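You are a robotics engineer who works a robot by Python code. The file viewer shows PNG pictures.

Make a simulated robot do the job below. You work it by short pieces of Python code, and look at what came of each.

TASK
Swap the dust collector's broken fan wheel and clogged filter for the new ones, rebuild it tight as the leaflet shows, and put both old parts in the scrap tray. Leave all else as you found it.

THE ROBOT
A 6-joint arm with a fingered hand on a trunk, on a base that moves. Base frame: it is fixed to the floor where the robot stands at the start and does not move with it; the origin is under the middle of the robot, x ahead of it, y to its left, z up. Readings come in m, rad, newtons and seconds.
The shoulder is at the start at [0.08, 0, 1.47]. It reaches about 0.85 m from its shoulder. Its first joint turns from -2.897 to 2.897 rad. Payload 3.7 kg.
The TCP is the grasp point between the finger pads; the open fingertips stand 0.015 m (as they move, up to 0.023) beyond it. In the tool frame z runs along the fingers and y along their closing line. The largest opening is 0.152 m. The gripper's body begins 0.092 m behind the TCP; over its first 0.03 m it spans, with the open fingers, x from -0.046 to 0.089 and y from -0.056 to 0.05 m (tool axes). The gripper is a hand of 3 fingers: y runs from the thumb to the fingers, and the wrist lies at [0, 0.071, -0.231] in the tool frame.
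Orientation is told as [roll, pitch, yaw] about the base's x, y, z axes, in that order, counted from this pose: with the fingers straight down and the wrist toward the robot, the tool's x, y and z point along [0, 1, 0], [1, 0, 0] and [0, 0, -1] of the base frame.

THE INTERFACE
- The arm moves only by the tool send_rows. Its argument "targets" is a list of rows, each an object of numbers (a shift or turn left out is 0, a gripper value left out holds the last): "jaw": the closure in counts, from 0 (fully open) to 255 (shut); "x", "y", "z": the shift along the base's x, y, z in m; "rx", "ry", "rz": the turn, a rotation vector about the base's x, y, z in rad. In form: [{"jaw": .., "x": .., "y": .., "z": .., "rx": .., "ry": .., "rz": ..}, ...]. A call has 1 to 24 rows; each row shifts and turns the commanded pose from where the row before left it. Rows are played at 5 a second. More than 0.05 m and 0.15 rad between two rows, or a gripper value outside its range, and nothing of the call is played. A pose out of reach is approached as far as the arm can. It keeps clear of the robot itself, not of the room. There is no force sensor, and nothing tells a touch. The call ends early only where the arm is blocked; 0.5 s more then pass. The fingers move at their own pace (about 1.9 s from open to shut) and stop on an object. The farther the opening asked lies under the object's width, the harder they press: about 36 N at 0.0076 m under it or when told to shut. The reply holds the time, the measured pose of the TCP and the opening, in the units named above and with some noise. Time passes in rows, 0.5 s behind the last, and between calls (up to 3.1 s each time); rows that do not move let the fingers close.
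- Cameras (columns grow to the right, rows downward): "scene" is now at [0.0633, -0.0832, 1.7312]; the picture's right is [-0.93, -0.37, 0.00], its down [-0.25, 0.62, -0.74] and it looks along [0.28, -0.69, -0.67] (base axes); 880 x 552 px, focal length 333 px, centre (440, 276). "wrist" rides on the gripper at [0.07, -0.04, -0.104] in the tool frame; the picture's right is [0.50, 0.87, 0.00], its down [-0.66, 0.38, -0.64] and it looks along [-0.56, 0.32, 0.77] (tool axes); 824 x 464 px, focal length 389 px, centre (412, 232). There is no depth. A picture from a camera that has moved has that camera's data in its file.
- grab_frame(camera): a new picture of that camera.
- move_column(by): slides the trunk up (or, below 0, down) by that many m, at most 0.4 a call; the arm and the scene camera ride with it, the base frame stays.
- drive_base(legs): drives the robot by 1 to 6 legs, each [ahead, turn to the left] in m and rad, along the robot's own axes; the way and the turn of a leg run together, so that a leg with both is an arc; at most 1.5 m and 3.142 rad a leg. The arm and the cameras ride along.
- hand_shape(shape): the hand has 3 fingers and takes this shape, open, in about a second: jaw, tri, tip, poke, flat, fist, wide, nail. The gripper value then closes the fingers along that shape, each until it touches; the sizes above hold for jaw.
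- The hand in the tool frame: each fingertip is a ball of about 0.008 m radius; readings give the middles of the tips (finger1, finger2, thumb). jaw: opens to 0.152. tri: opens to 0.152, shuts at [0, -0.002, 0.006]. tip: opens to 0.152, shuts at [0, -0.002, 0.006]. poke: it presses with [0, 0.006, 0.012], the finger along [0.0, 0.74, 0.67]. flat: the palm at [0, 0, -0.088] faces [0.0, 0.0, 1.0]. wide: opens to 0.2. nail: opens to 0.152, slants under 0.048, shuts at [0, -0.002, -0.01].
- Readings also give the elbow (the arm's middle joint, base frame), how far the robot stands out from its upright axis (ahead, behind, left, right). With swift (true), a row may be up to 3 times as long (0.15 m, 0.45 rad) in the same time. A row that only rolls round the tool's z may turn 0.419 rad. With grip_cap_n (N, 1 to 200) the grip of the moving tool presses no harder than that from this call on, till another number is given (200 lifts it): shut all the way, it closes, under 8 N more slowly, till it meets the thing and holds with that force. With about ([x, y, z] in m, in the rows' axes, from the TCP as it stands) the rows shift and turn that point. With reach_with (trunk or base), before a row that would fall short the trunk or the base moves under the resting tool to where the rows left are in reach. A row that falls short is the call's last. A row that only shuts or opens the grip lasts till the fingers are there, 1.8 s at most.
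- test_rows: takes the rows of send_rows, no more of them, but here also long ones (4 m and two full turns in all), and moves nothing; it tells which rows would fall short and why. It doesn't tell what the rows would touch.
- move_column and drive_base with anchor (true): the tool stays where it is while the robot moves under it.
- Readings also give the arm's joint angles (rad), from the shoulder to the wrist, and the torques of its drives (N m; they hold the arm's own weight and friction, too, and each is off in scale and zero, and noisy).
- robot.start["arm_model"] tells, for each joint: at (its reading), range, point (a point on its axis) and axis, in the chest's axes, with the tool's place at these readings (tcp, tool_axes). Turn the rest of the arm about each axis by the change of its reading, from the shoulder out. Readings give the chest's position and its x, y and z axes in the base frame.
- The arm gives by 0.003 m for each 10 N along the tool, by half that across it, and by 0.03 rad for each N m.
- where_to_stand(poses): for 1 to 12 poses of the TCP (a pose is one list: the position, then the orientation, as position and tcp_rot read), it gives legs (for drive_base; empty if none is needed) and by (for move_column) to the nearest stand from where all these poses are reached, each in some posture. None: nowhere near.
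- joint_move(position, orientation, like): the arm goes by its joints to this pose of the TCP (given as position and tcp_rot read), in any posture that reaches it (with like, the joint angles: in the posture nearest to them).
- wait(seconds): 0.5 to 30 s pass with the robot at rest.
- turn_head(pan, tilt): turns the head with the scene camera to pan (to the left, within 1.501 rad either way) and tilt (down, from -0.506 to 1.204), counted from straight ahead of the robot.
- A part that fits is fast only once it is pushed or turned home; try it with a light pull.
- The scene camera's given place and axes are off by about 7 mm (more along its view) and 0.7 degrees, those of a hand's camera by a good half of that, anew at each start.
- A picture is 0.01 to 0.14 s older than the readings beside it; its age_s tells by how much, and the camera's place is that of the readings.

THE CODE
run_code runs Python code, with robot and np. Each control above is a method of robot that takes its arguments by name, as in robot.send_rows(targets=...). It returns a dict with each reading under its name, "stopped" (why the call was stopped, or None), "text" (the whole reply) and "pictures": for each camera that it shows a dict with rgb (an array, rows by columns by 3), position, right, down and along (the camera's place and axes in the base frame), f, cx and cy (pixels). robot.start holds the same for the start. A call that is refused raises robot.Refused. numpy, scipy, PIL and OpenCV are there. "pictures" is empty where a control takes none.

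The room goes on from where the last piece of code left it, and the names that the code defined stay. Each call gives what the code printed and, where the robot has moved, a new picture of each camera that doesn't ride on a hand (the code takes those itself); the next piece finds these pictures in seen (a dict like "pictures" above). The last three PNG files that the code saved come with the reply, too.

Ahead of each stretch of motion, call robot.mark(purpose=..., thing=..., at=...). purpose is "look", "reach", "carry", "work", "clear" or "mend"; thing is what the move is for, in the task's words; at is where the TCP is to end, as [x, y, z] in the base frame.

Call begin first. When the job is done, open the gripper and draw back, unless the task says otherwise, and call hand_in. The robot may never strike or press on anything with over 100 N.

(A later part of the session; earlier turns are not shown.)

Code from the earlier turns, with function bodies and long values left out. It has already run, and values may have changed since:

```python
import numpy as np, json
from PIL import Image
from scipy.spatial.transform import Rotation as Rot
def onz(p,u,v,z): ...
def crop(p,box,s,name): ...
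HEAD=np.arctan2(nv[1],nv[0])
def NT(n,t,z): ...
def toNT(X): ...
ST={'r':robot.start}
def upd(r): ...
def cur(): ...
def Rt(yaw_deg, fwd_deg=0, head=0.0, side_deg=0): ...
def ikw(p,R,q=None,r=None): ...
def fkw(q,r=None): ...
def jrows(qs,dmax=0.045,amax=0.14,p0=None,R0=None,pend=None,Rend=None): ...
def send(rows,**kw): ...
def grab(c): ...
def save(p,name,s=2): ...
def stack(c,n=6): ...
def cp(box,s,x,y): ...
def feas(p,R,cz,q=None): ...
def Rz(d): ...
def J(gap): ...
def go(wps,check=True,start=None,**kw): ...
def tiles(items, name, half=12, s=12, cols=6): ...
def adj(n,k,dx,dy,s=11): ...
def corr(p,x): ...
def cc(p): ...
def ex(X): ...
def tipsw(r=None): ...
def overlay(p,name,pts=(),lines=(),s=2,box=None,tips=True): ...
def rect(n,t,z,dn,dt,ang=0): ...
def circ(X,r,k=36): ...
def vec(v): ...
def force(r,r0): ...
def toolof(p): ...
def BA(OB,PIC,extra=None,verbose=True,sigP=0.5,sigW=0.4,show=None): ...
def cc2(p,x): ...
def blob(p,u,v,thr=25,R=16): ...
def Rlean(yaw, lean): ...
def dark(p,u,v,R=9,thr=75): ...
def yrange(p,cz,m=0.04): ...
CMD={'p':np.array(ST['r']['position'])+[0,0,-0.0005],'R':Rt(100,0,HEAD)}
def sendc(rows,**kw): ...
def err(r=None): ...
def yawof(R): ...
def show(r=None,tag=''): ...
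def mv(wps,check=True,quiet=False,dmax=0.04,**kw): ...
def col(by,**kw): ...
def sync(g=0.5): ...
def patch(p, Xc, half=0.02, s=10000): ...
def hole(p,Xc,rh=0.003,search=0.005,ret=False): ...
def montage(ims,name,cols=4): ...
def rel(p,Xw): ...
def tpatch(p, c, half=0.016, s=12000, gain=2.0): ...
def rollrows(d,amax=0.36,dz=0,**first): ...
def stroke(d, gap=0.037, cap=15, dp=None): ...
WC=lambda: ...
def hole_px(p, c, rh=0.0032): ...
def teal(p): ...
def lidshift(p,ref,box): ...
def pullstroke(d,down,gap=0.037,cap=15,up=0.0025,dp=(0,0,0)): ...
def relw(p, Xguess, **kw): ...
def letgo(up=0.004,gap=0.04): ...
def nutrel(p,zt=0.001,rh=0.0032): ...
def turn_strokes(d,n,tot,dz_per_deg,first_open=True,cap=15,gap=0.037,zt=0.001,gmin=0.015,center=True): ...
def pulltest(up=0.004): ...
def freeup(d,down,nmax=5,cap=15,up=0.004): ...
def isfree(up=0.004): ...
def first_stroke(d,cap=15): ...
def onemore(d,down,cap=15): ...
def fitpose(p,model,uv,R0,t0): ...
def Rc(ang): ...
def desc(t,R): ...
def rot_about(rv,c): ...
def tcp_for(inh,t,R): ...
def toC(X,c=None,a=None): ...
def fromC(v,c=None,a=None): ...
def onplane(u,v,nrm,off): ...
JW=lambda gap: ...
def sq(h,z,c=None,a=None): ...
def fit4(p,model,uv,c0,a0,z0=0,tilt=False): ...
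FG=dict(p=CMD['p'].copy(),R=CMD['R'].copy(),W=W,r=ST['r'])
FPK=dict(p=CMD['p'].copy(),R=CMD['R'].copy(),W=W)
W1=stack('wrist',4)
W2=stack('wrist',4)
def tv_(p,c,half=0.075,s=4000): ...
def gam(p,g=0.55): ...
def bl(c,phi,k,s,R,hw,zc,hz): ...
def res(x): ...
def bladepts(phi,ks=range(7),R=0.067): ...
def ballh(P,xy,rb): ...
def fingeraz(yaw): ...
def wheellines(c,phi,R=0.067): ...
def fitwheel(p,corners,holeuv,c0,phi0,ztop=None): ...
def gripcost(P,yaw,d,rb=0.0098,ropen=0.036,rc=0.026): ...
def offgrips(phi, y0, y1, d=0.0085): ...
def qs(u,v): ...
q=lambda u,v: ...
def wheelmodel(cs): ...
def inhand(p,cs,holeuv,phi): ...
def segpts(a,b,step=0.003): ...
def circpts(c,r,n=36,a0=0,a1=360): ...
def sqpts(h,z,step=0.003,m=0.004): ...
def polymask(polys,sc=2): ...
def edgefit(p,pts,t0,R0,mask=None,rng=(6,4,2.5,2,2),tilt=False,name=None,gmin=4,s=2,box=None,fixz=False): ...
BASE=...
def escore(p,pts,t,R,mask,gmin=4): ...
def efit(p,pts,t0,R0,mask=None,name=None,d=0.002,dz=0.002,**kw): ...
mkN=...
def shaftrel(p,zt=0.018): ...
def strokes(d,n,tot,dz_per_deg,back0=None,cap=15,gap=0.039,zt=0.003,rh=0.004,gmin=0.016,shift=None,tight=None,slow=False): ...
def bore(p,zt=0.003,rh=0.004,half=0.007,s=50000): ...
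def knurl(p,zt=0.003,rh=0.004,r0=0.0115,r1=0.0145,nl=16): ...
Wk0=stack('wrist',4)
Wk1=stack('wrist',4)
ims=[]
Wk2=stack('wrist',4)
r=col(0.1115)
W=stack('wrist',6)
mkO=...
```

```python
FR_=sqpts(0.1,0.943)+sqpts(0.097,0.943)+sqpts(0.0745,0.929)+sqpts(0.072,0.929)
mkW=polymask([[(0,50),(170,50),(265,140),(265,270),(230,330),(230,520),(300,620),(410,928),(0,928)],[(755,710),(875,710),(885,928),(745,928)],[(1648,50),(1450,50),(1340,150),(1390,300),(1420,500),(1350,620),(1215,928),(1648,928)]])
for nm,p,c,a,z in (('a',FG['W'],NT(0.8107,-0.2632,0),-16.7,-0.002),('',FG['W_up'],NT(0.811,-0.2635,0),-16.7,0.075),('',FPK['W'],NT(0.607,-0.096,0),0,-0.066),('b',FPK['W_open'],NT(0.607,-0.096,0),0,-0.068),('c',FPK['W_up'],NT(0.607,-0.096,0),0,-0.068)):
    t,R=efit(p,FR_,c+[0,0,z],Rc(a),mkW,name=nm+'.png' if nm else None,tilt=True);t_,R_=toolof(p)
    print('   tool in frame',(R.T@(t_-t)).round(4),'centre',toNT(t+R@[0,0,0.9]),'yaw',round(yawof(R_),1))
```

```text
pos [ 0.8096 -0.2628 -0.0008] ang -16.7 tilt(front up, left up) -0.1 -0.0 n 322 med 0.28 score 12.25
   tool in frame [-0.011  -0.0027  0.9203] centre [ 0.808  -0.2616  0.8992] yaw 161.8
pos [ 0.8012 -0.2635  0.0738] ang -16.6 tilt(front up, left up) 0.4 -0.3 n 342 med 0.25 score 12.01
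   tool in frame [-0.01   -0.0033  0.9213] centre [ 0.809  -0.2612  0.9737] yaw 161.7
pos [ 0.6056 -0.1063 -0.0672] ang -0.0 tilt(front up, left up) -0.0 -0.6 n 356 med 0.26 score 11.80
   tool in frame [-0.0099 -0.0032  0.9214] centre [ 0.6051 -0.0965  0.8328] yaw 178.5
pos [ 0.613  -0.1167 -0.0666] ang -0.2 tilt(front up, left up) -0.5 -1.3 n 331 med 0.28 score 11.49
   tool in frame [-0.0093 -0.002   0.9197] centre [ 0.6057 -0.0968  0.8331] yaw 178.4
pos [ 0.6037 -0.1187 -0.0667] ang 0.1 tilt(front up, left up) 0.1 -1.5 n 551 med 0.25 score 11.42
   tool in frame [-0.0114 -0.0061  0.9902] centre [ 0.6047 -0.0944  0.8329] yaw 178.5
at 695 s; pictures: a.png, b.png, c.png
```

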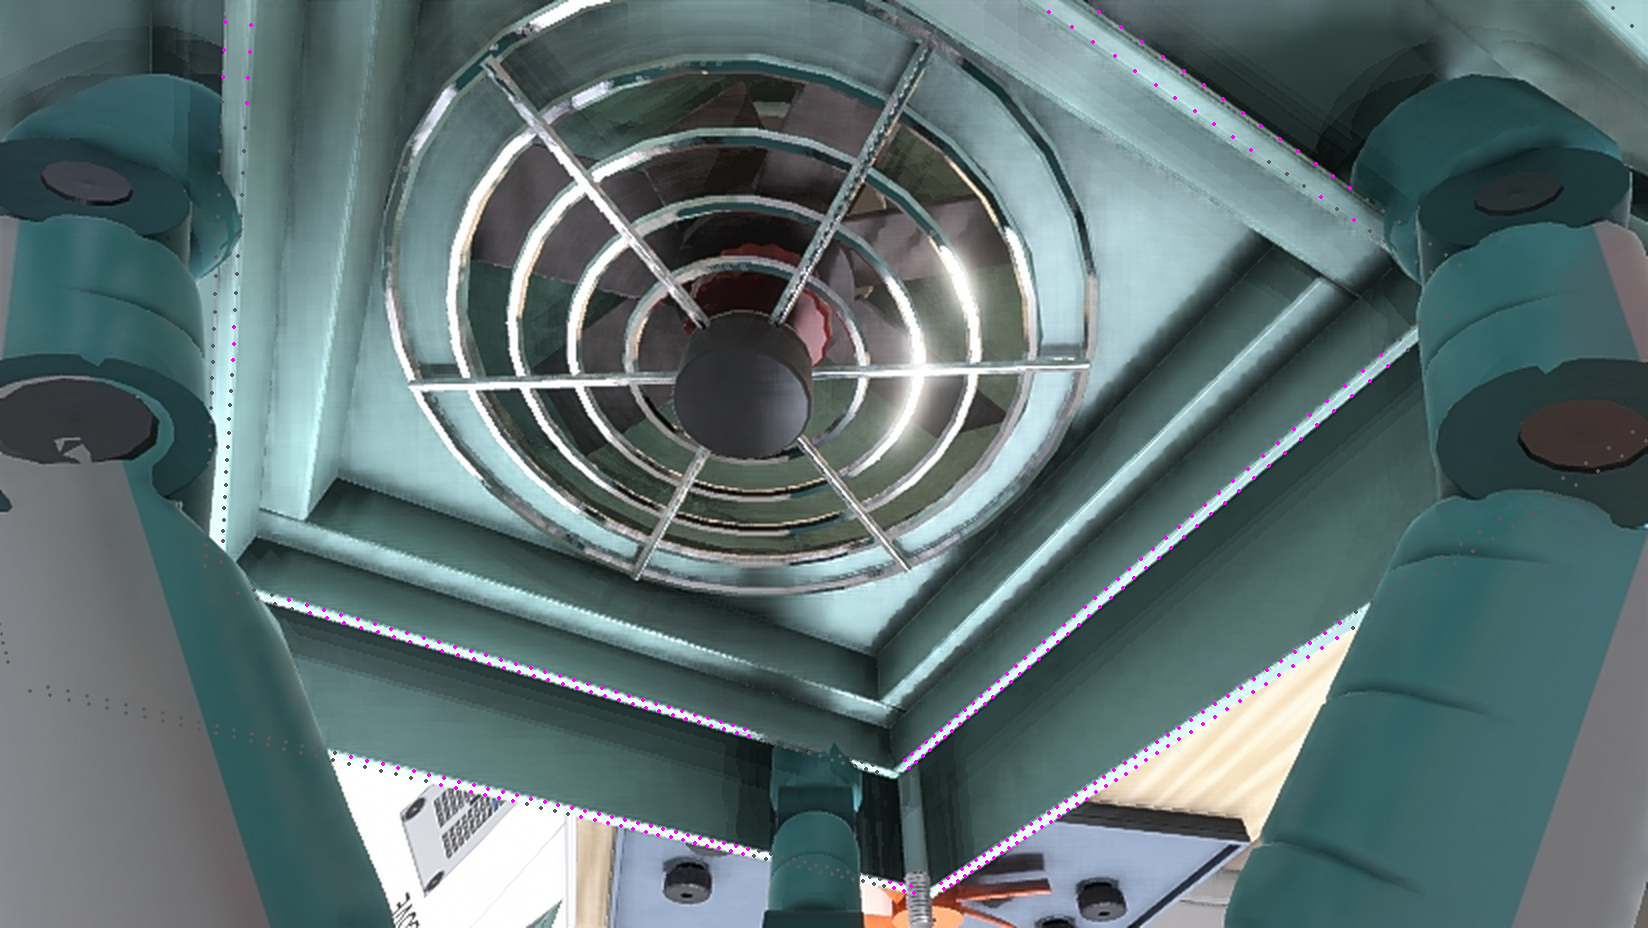

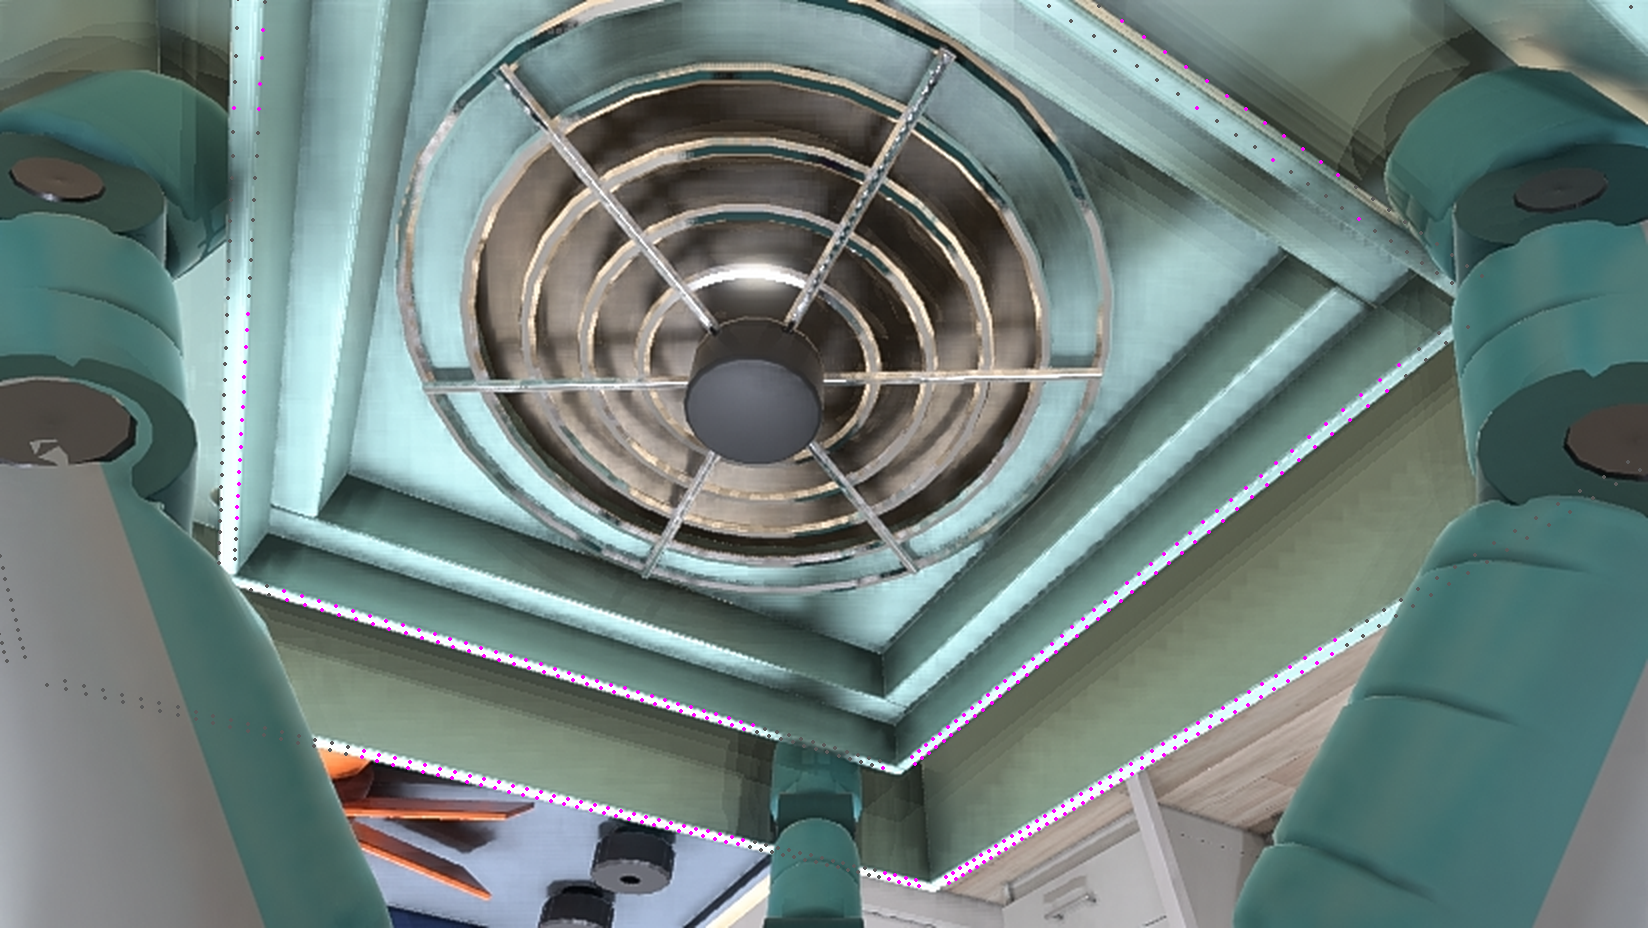

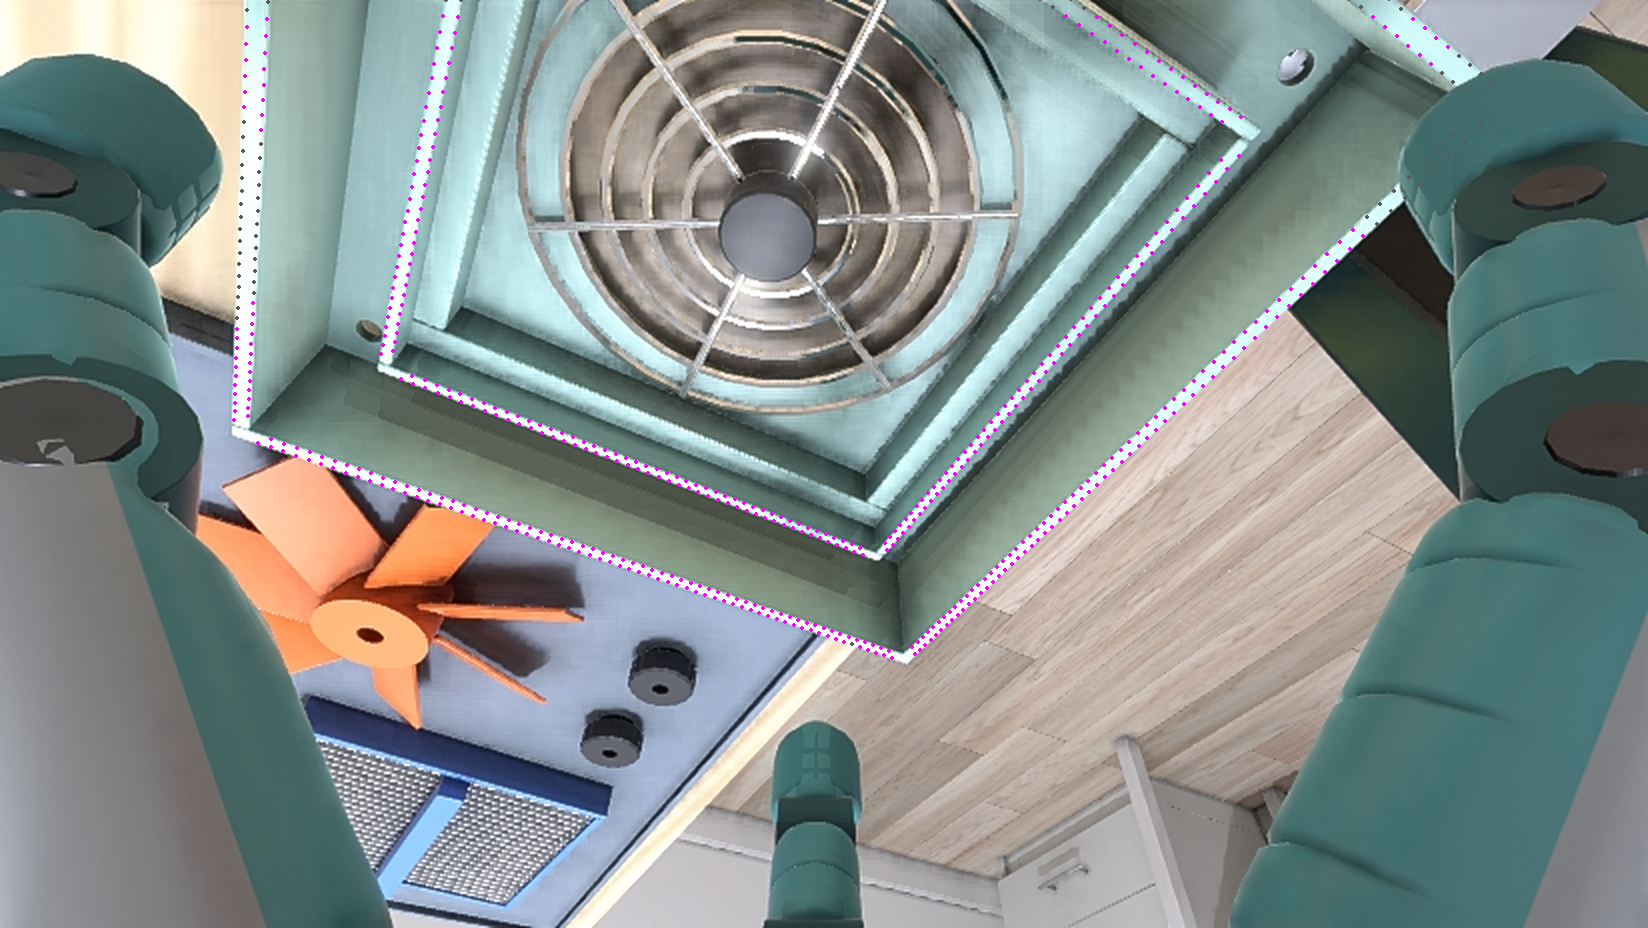

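```python
Rfr=Rc(0.0)@Rot.from_euler('x',np.radians(-1.4)).as_matrix()
tfr=NT(0.605,-0.0960,0.833)-Rfr@np.array([0,0,0.9])
RinF=Rc(-16.7).T@Rt(161.7,0,HEAD)   # tool axes in the frame's axes
def toolat(tf,Rf_,v): return dict(p=tf+Rf_@np.array(v),R=Rf_@RinF)
g=toolat(tfr,Rfr,[-0.0118,-0.0022,0.9195]);print(toNT(g['p']),desc(tfr,Rfr))
robot.mark(purpose='reach',thing='middle frame with wire guard',at=[float(v) for v in g['p']])
r=upd(robot.hand_shape(shape='wide'))
r=mv([dict(p=NT(0.74,-0.21,1.0),R=Rt(110,0,HEAD),jaw=JW(0.1795)),dict(p=NT(0.63,-0.125,0.99),R=Rt(165,0,HEAD)),toolat(tfr,Rfr,[-0.0118,-0.0022,0.99]),dict(toolat(tfr,Rfr,[-0.0118,-0.0022,0.951]),d=0.02)])
rA=r;print(r['fingertips'])
W=stack('wrist',4);Wf1=W
def framefit(p,t0,R0,name='c.png',**kw):
    c=t0+R0@np.array([0,0,0.93]);pts=[(a-[0,0,0.93],d) for a,d in FR_]
    t,R=efit(p,pts,c,R0,mkW,name=name,tilt=True,**kw);t=t-R@np.array([0,0,0.93]);t_,R_=toolof(p)
    print('   tool in frame',(R.T@(t_-t)).round(4),'centre',toNT(t+R@[0,0,0.9]).round(4),'rot err',np.degrees(Rot.from_matrix(R.T@R_@RinF.T).as_rotvec()).round(2));return t,R
t,R=framefit(W,tfr,Rfr)
```

```text
[ 0.5932 -0.0977  0.8525] pos [ 0.605  -0.118  -0.0667] ang -0.0 tilt(front up, left up) -0.0 -1.4
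 t 700.6 NT [ 0.5942 -0.0977  0.8834] yaw 178.5 err mm [ 1.  -0.7 -0.6] deg [ 0.  -0.2  0.1] gap 0.1787 tau [-0.57, 4.63, -0.38, 5.76, -0.35, 0.79, -0.16]
[[0.0849, 0.048, -0.0018], [-0.0851, 0.0492, -0.0026], [0.0001, -0.0977, -0.0028]]
pos [ 0.6049 -0.0943  0.8622] ang 0.0 tilt(front up, left up) -0.2 -1.5 n 467 med 0.25 score 11.56
   tool in frame [-0.0108 -0.0035  0.9512] centre [ 0.605  -0.095   0.8322] rot err [ 0.18 -0.08  0.17]
at 701 s; pictures: scene, c.png
```

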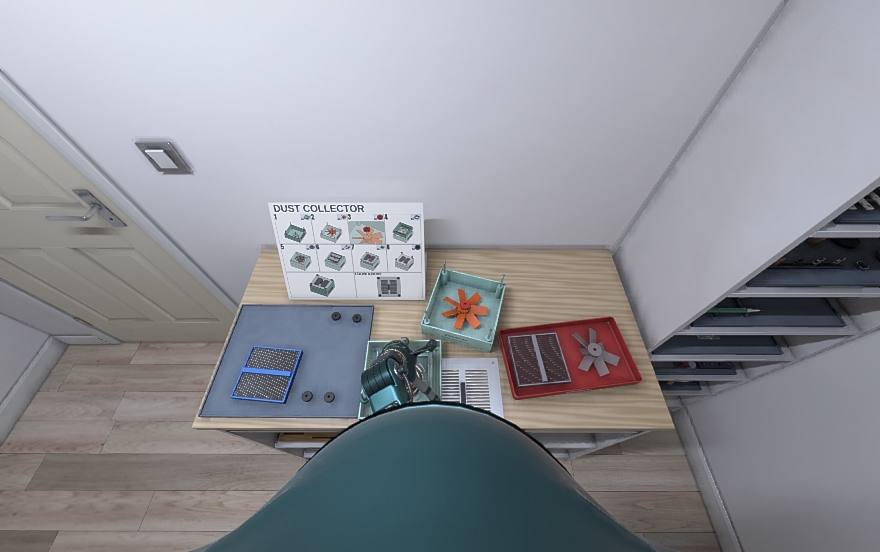

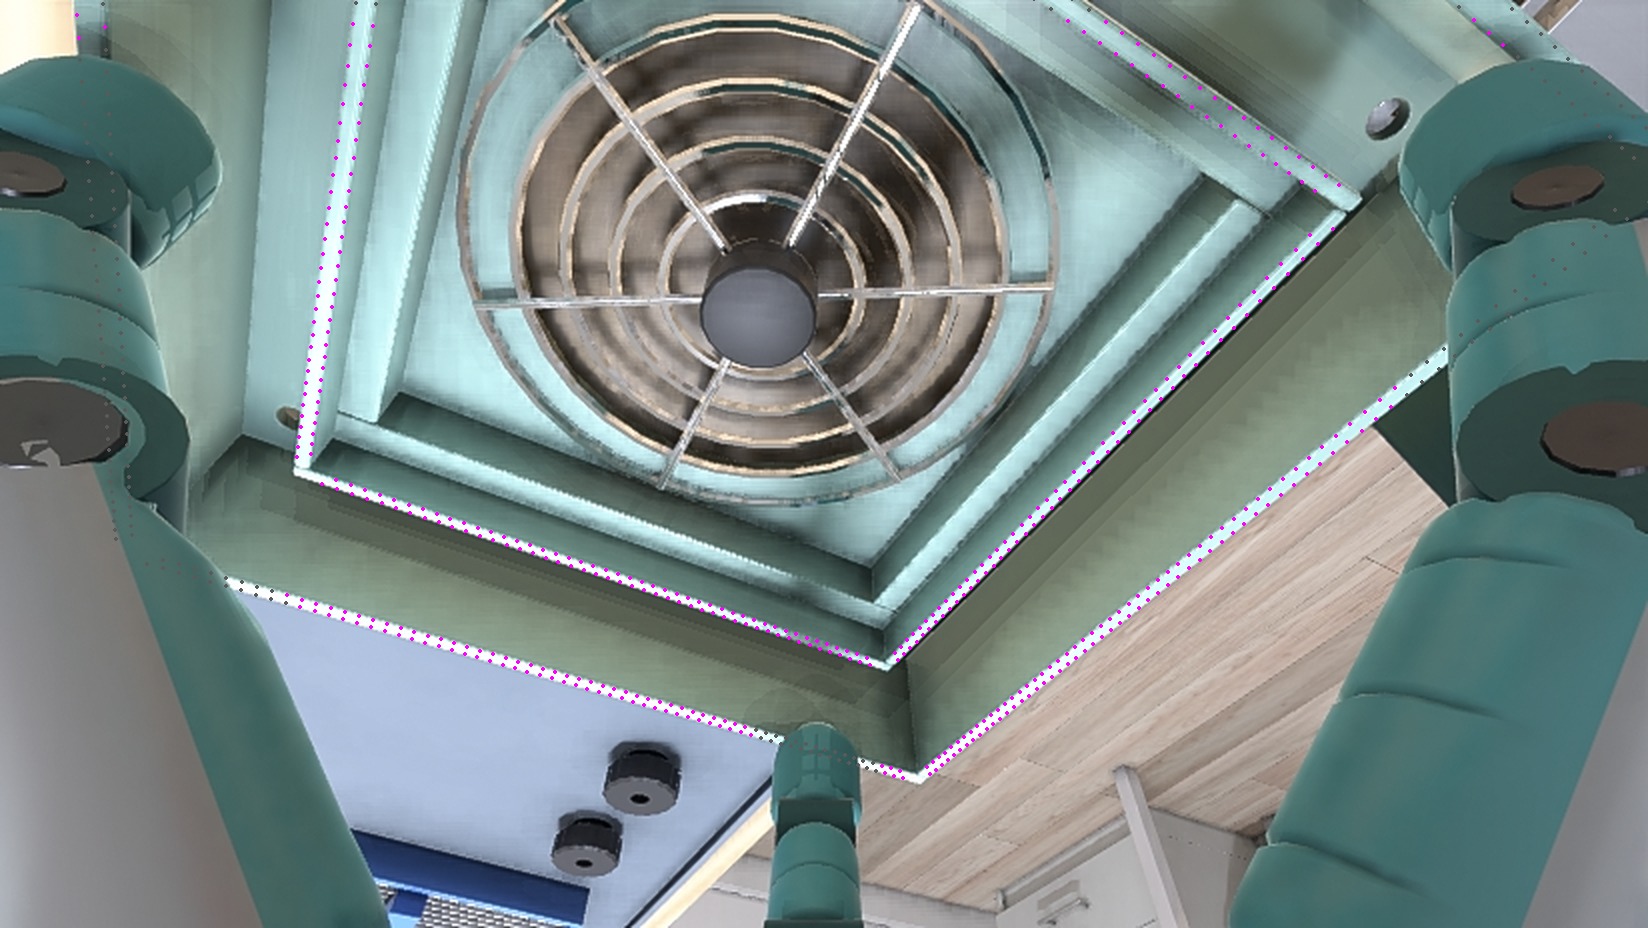

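```python
dv=Rfr@np.array([-0.0016,0.0009,0]);ez=Rfr[:,2]
p0=CMD['p']+dv
r=mv([dict(p=p0-0.002*ez),dict(p=p0-0.016*ez,d=0.005)]);F=force(r,rA);print(F.round(1))
if F[2]>-2.5 and err()[0][2]<3:
    r=mv([dict(p=p0-0.0305*ez,d=0.005)]);F=force(r,rA);print(F.round(1),r['fingertips'])
W=stack('wrist',4);Wf2=W
t,R=framefit(W,tfr,Rfr)
```

```text
t 701.8 NT [ 0.5934 -0.0951  0.8692] yaw 178.5 err mm [1.8 1.4 1.2] deg [ 0.  -0.2  0.1] gap 0.1787 tau [0.41, 3.53, -0.25, 5.86, -0.19, 0.82, -0.12]
[-0.3  0.4 -0.4]
 t 702.7 NT [ 0.5942 -0.0961  0.8557] yaw 178.5 err mm [2.6 0.7 2.2] deg [ 0.  -0.2  0.1] gap 0.1787 tau [-0.55, 4.66, -0.44, 5.71, -0.34, 0.79, -0.12]
[ 0.2  0.2 -0.3] [[0.0849, 0.048, -0.0018], [-0.0851, 0.0492, -0.0026], [0.0001, -0.0977, -0.0028]]
pos [ 0.6044 -0.0953  0.862 ] ang -0.0 tilt(front up, left up) -0.1 -1.6 n 348 med 0.33 score 11.38
   tool in frame [-0.011  -0.0021  0.9223] centre [ 0.6044 -0.0961  0.832 ] rot err [ 0.14 -0.23  0.15]
at 703 s; pictures: scene, c.png
```

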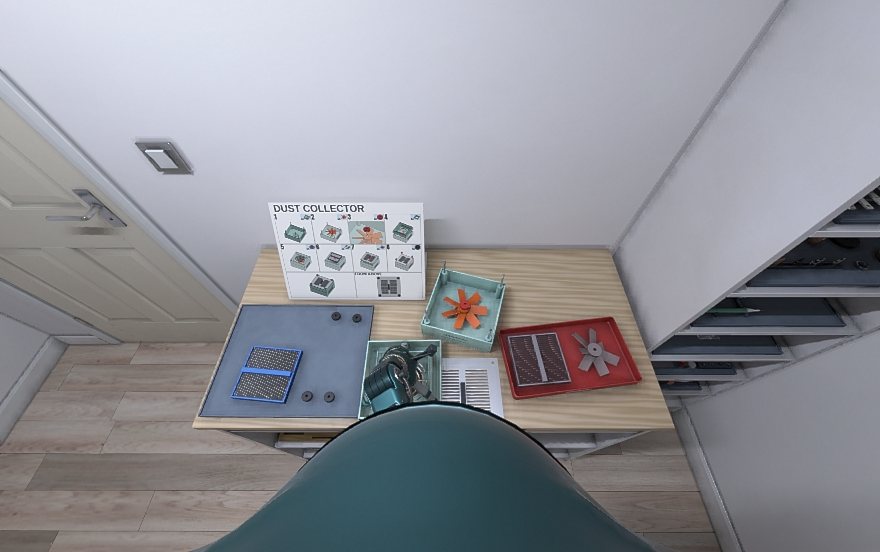

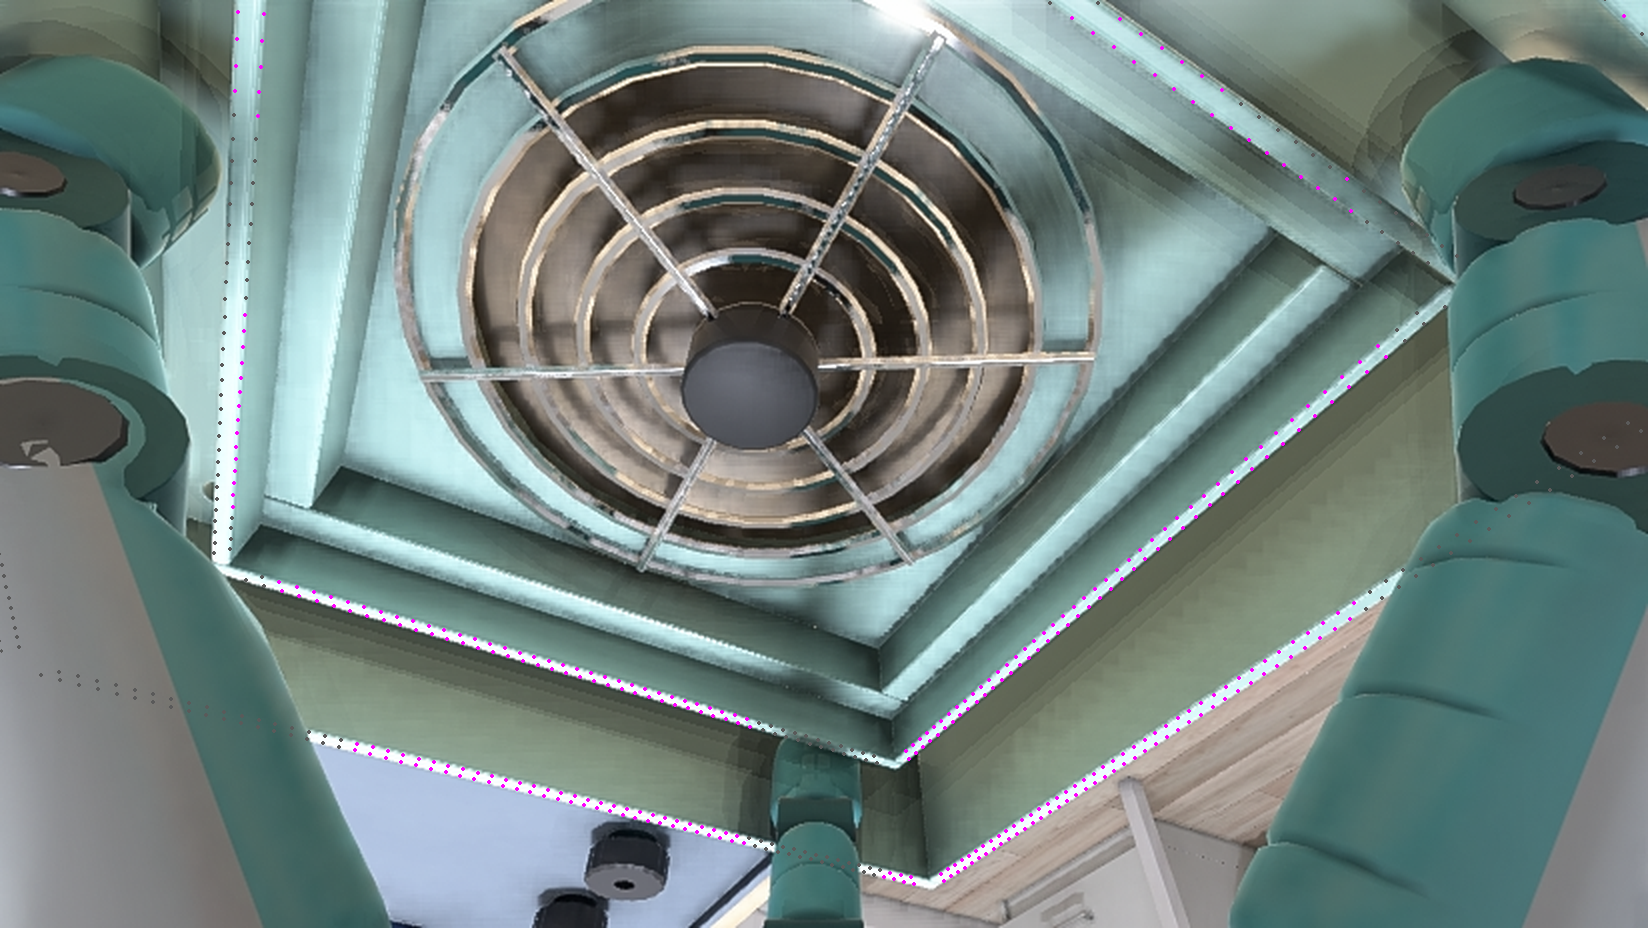

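```python
r=sendc([vec(-0.0025*ez),dict(jaw=255),dict(),dict()],grip_cap_n=18);show(r);print(r['fingertips'])
W=stack('wrist',3);t,R=framefit(W,tfr,Rfr,name=None)
robot.mark(purpose='carry',thing='middle frame with wire guard',at=[float(v) for v in FG['p']])
r=mv([dict(p=CMD['p']+[0,0,0.012],d=0.006),dict(p=CMD['p']+[0,0,0.05],R=Rt(178.4,0,HEAD),d=0.02)]);print(r['fingertips'],force(r,rA).round(1))
W=stack('wrist',4);Wf3=W
t_,R_=toolof(W);R0=R_@RinF.T;t,R=framefit(W,t_-R0@np.array([-0.010,-0.003,0.9205]),R0)
inF=(R_.T@(t-t_),R_.T@R)
```

```text
t 704.2 NT [ 0.5954 -0.0956  0.8545] yaw 178.5 err mm [3.8 1.3 3.5] deg [-0.  -0.2  0.1] gap 0.1728 tau [-0.5, 3.3, -0.16, 4.74, 0.22, 0.34, -0.05]
[[0.0821, 0.047, 0.0], [-0.079, 0.0461, 0.0012], [0.0008, -0.0917, 0.0015]]
pos [ 0.6037 -0.0942  0.8627] ang -0.0 tilt(front up, left up) 0.0 -1.5 n 354 med 0.29 score 11.30
   tool in frame [-0.0099 -0.0024  0.9211] centre [ 0.6037 -0.095   0.8327] rot err [ 0.06 -0.25  0.25]
 t 705.5 NT [ 0.5947 -0.0973  0.9015] yaw 178.5 err mm [ 3.1 -0.4  0.5] deg [-0.3 -0.1  0.1] gap 0.1725 tau [0.06, 5.69, -0.46, 7.21, -0.35, 0.9, -0.17]
[[0.0813, 0.047, 0.0], [-0.079, 0.0461, 0.0012], [0.0008, -0.0917, 0.0015]] [-1.   0.1  4.9]
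pos [ 0.6045 -0.0961  0.9106] ang -0.1 tilt(front up, left up) 0.2 -0.1 n 349 med 0.45 score 12.07
   tool in frame [-0.0097 -0.0024  0.9215] centre [ 0.6044 -0.0962  0.8806] rot err [-0.03 -0.17  0.23]
at 705 s; pictures: scene, c.png
```

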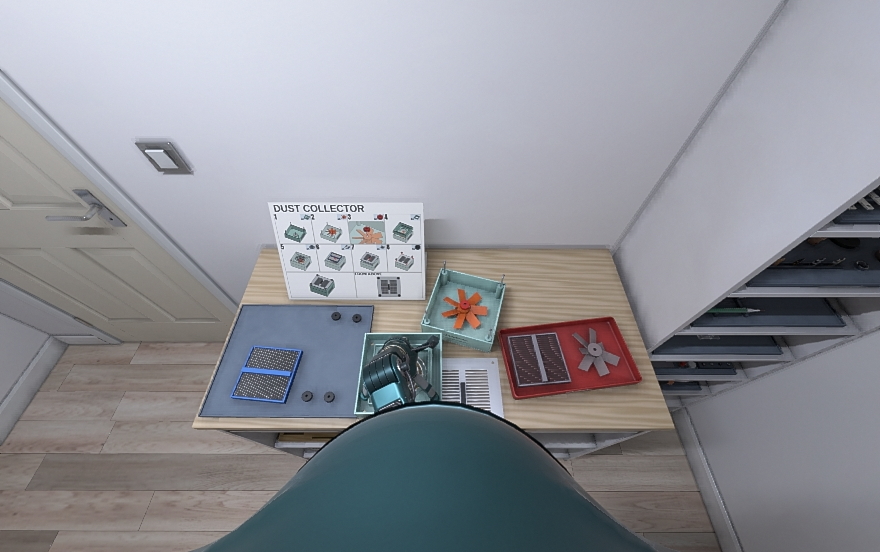

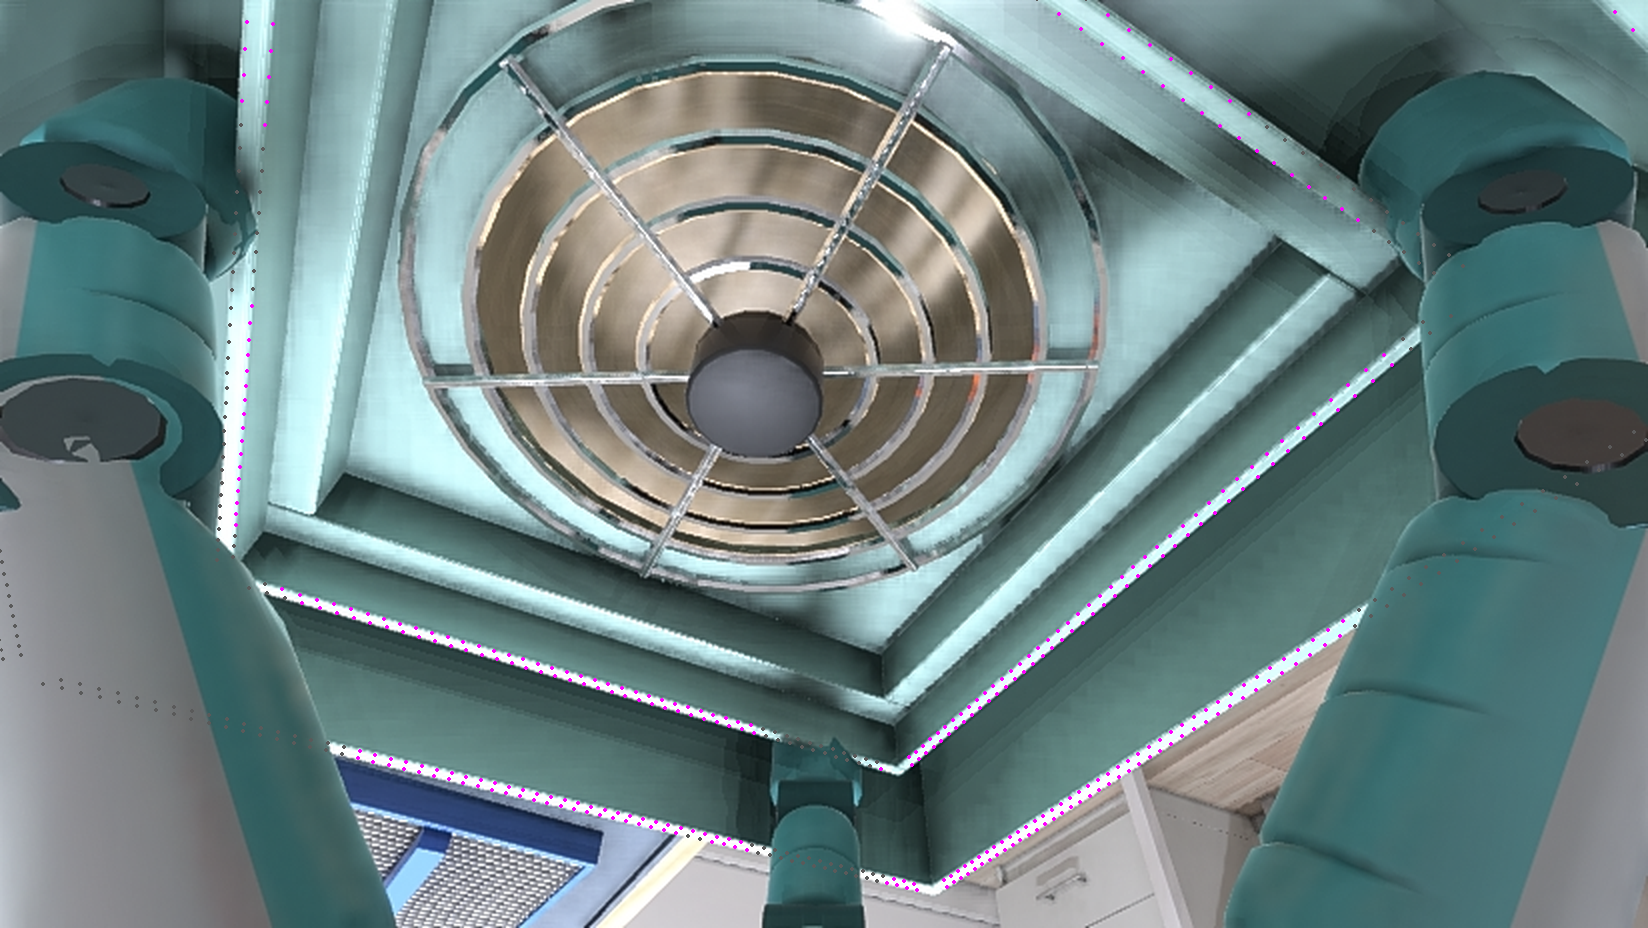

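```python
CB=NT(0.8100,-0.2627,0);AB=-16.7
def fr_at(c,a,zb): return tcp_for(inF,np.array([c[0],c[1],zb-0.9]),Rc(a))
w=[fr_at(NT(0.608,-0.098,0),0,0.95),fr_at(NT(0.63,-0.115,0),-2,0.979),fr_at(CB+NT(-0.015,0.012,0),AB+1,0.979),dict(fr_at(CB,AB,0.975),d=0.012),dict(fr_at(CB,AB,0.964),d=0.006)]
print([toNT(x['p']) for x in w],yawof(w[-1]['R']))
r=mv(w,dmax=0.03);rA=r;print(r['fingertips'])
W=stack('wrist',6);Wf4=W
t_,R_=toolof(W);t,R=framefit(W,t_+R_@inF[0],R_@inF[1]);inF=(R_.T@(t-t_),R_.T@R)
crop(W,(300,30,500,200),7,'a.png')
S=stack('scene',6);crop(S,(400,230,530,360),8,'b.png')
```

```text
[array([ 0.5983, -0.1004,  0.9715]), array([ 0.6202, -0.1171,  1.0005]), array([ 0.785 , -0.2504,  1.0005]), array([ 0.8   , -0.2622,  0.9965]), array([ 0.8   , -0.2622,  0.9855])] 161.9326037620891
 t 709.4 NT [ 0.8035 -0.2606  0.986 ] yaw 162.0 err mm [3.6 1.7 0.5] deg [ 0.  -0.3  0.1] gap 0.1721 tau [-0.35, 13.86, -0.19, 7.78, -0.21, 1.12, -0.12]
[[0.0813, 0.047, 0.0], [-0.079, 0.0461, 0.0012], [0.0008, -0.0917, 0.0015]]
pos [ 0.8134 -0.2617  0.9951] ang -16.2 tilt(front up, left up) -0.3 0.0 n 341 med 0.26 score 12.06
   tool in frame [-0.0098 -0.0026  0.9215] centre [ 0.8136 -0.2617  0.9651] rot err [ 0.1  -0.23  0.05]
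at 709 s; pictures: scene, c.png, a.png, b.png
```

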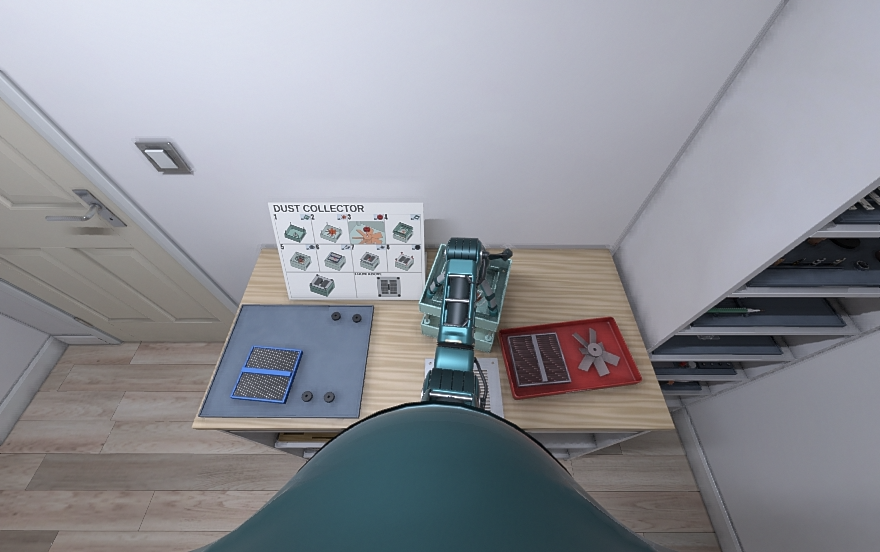

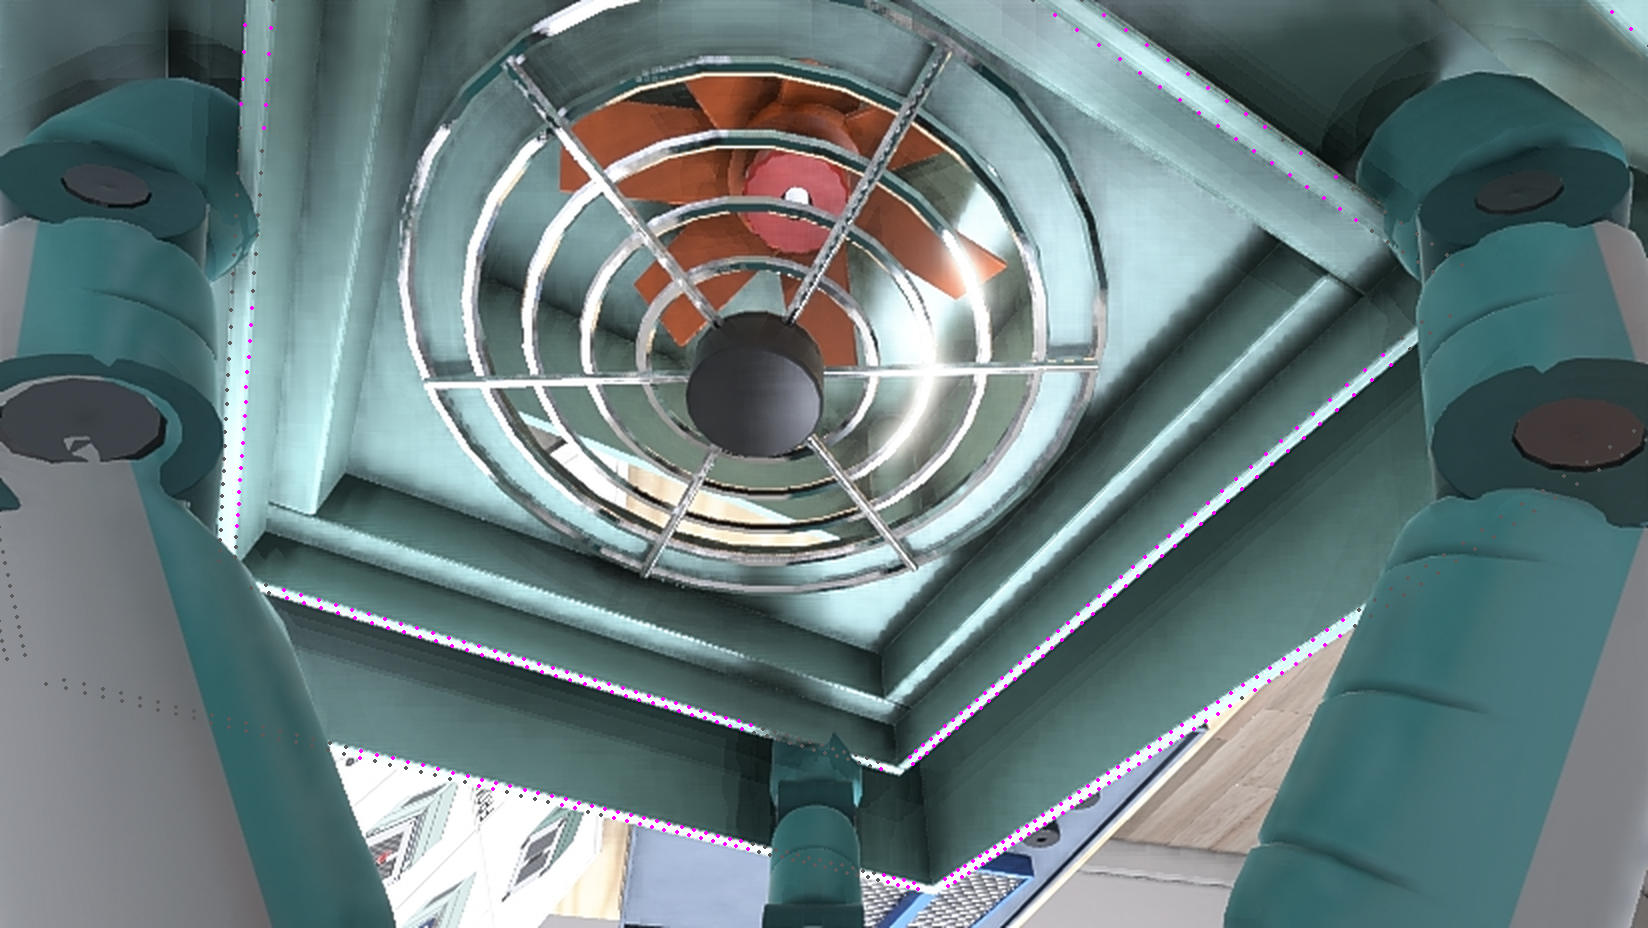

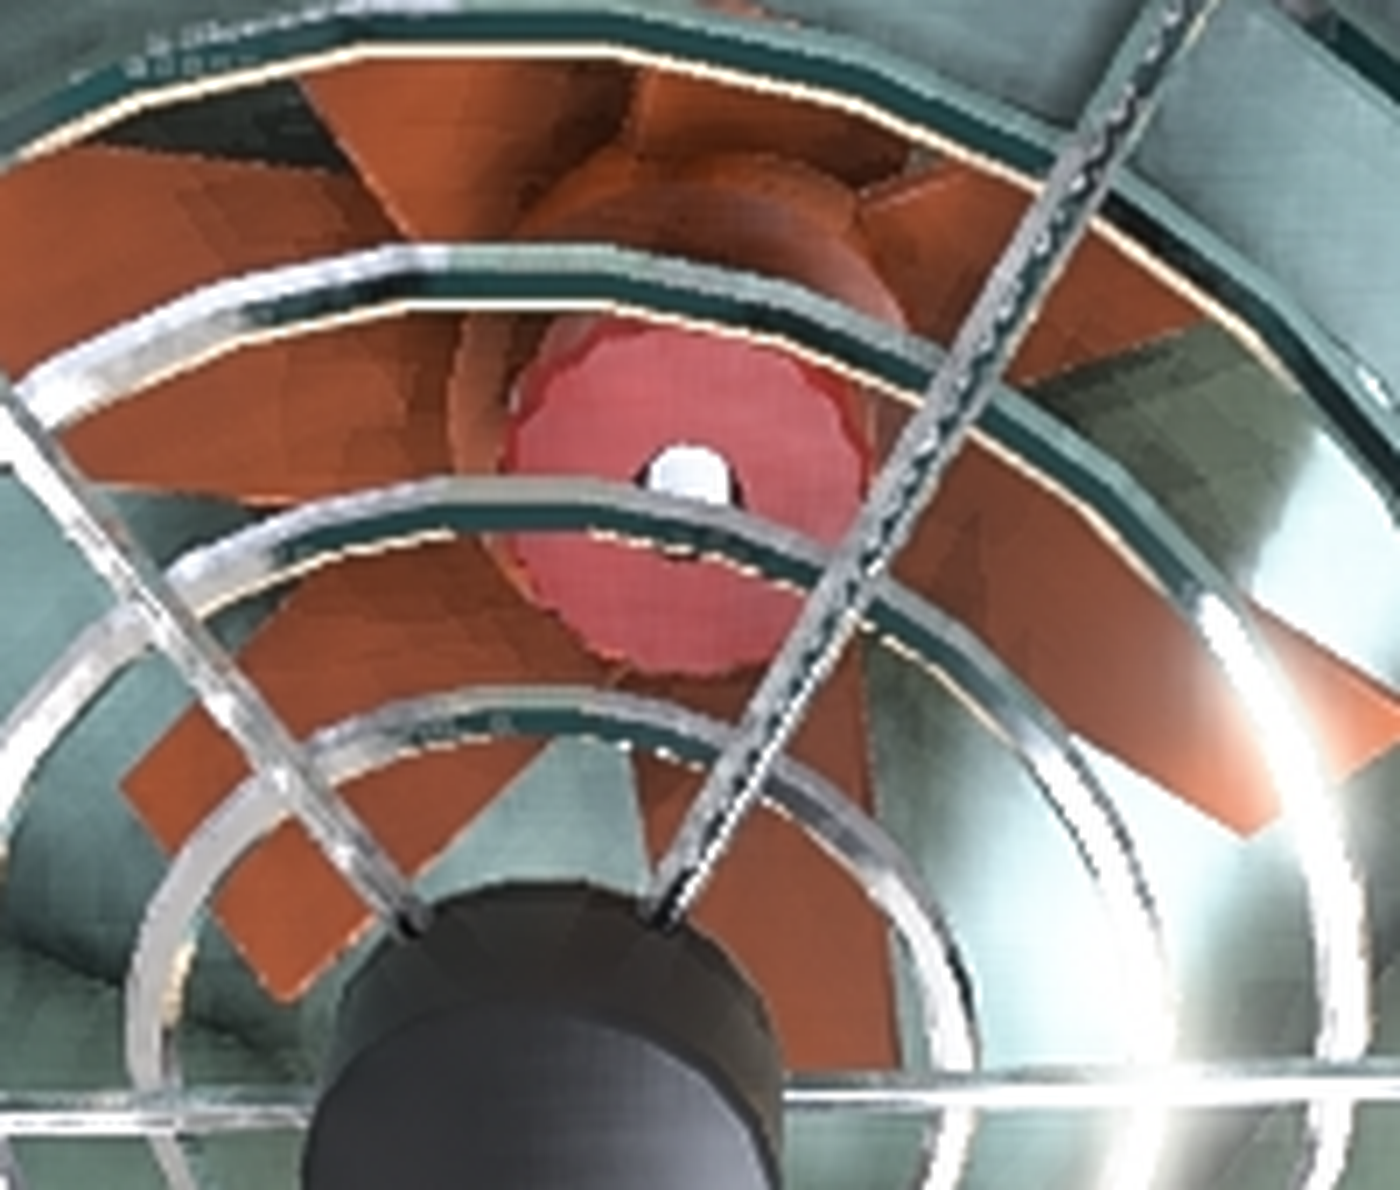

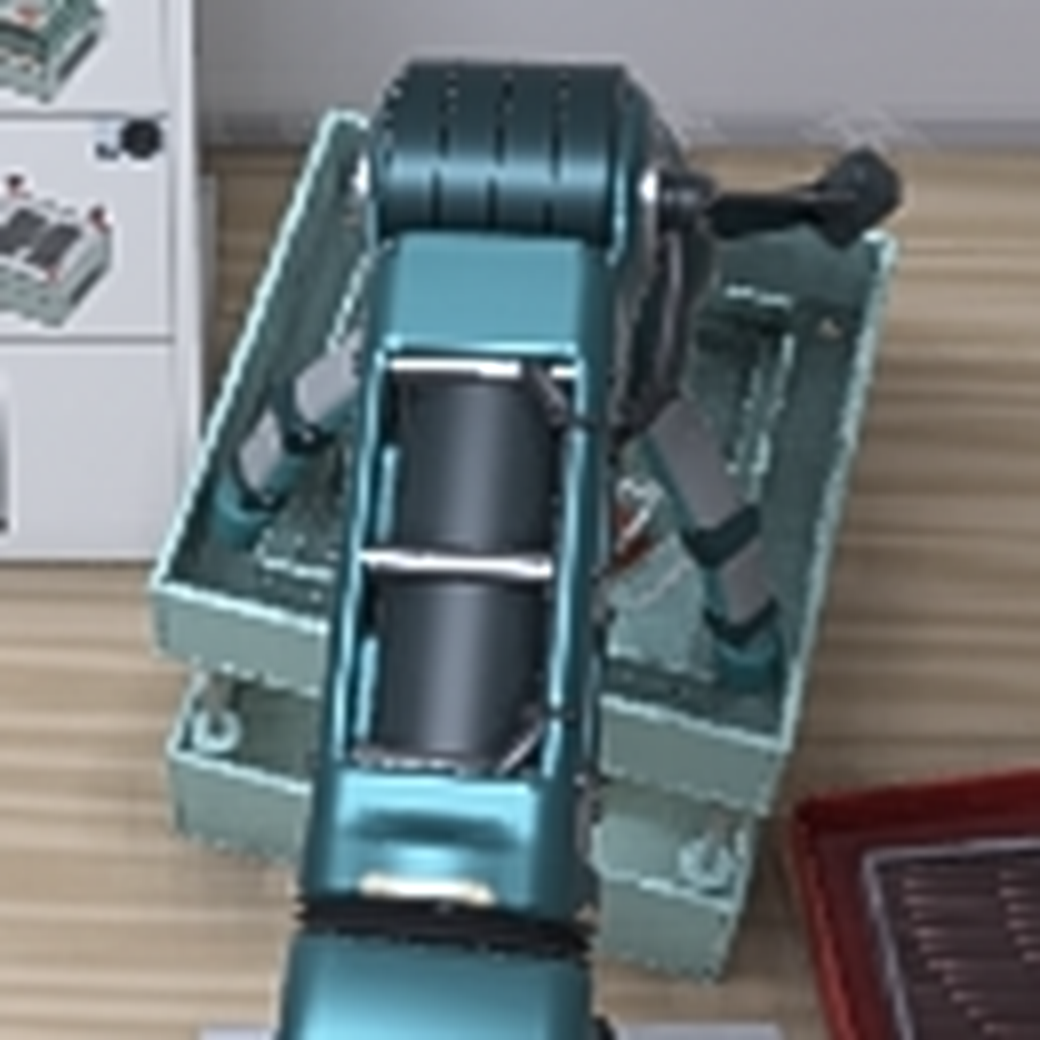

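```python
for z in (0.889,0.8903,0.892):
    h=onz(cc(Wf4),300+690/7,30+500/7,z);print(z,toNT(h).round(4),'nut in frame',(R.T@(h-t))[:2].round(4))
h0=hole(FG['W_up'],NT(0.81,-0.263,0.8903),rh=0.0042);print('ref up',toNT(h0))
NUTM=circpts([0,0,0.8903],0.0042,20)+circpts([0,0,0.8903],0.0128,40)
overlay(Wf4,'a.png',lines=[circ(onz(cc(Wf4),300+690/7,30+500/7,0.8903),rr) for rr in (0.0042,0.0128)],s=10,box=(350,55,450,145),tips=False)
print(ST['r']['joint angles'],ST['r']["joints allow a turn about the tool's z of"])
```

```text
0.889 [ 0.8099 -0.2621  0.889 ] nut in frame [-0.0038 -0.0014]
0.8903 [ 0.81   -0.2626  0.8903] nut in frame [-0.0036 -0.0018]
0.892 [ 0.81   -0.2633  0.892 ] nut in frame [-0.0034 -0.0025]
ref up [ 0.8089 -0.2635  0.8903]
[0.117, 0.41, 0.0, 1.457, -0.14, -1.175, -2.934] [2.094, 0.0]
at 709 s; pictures: a.png
```

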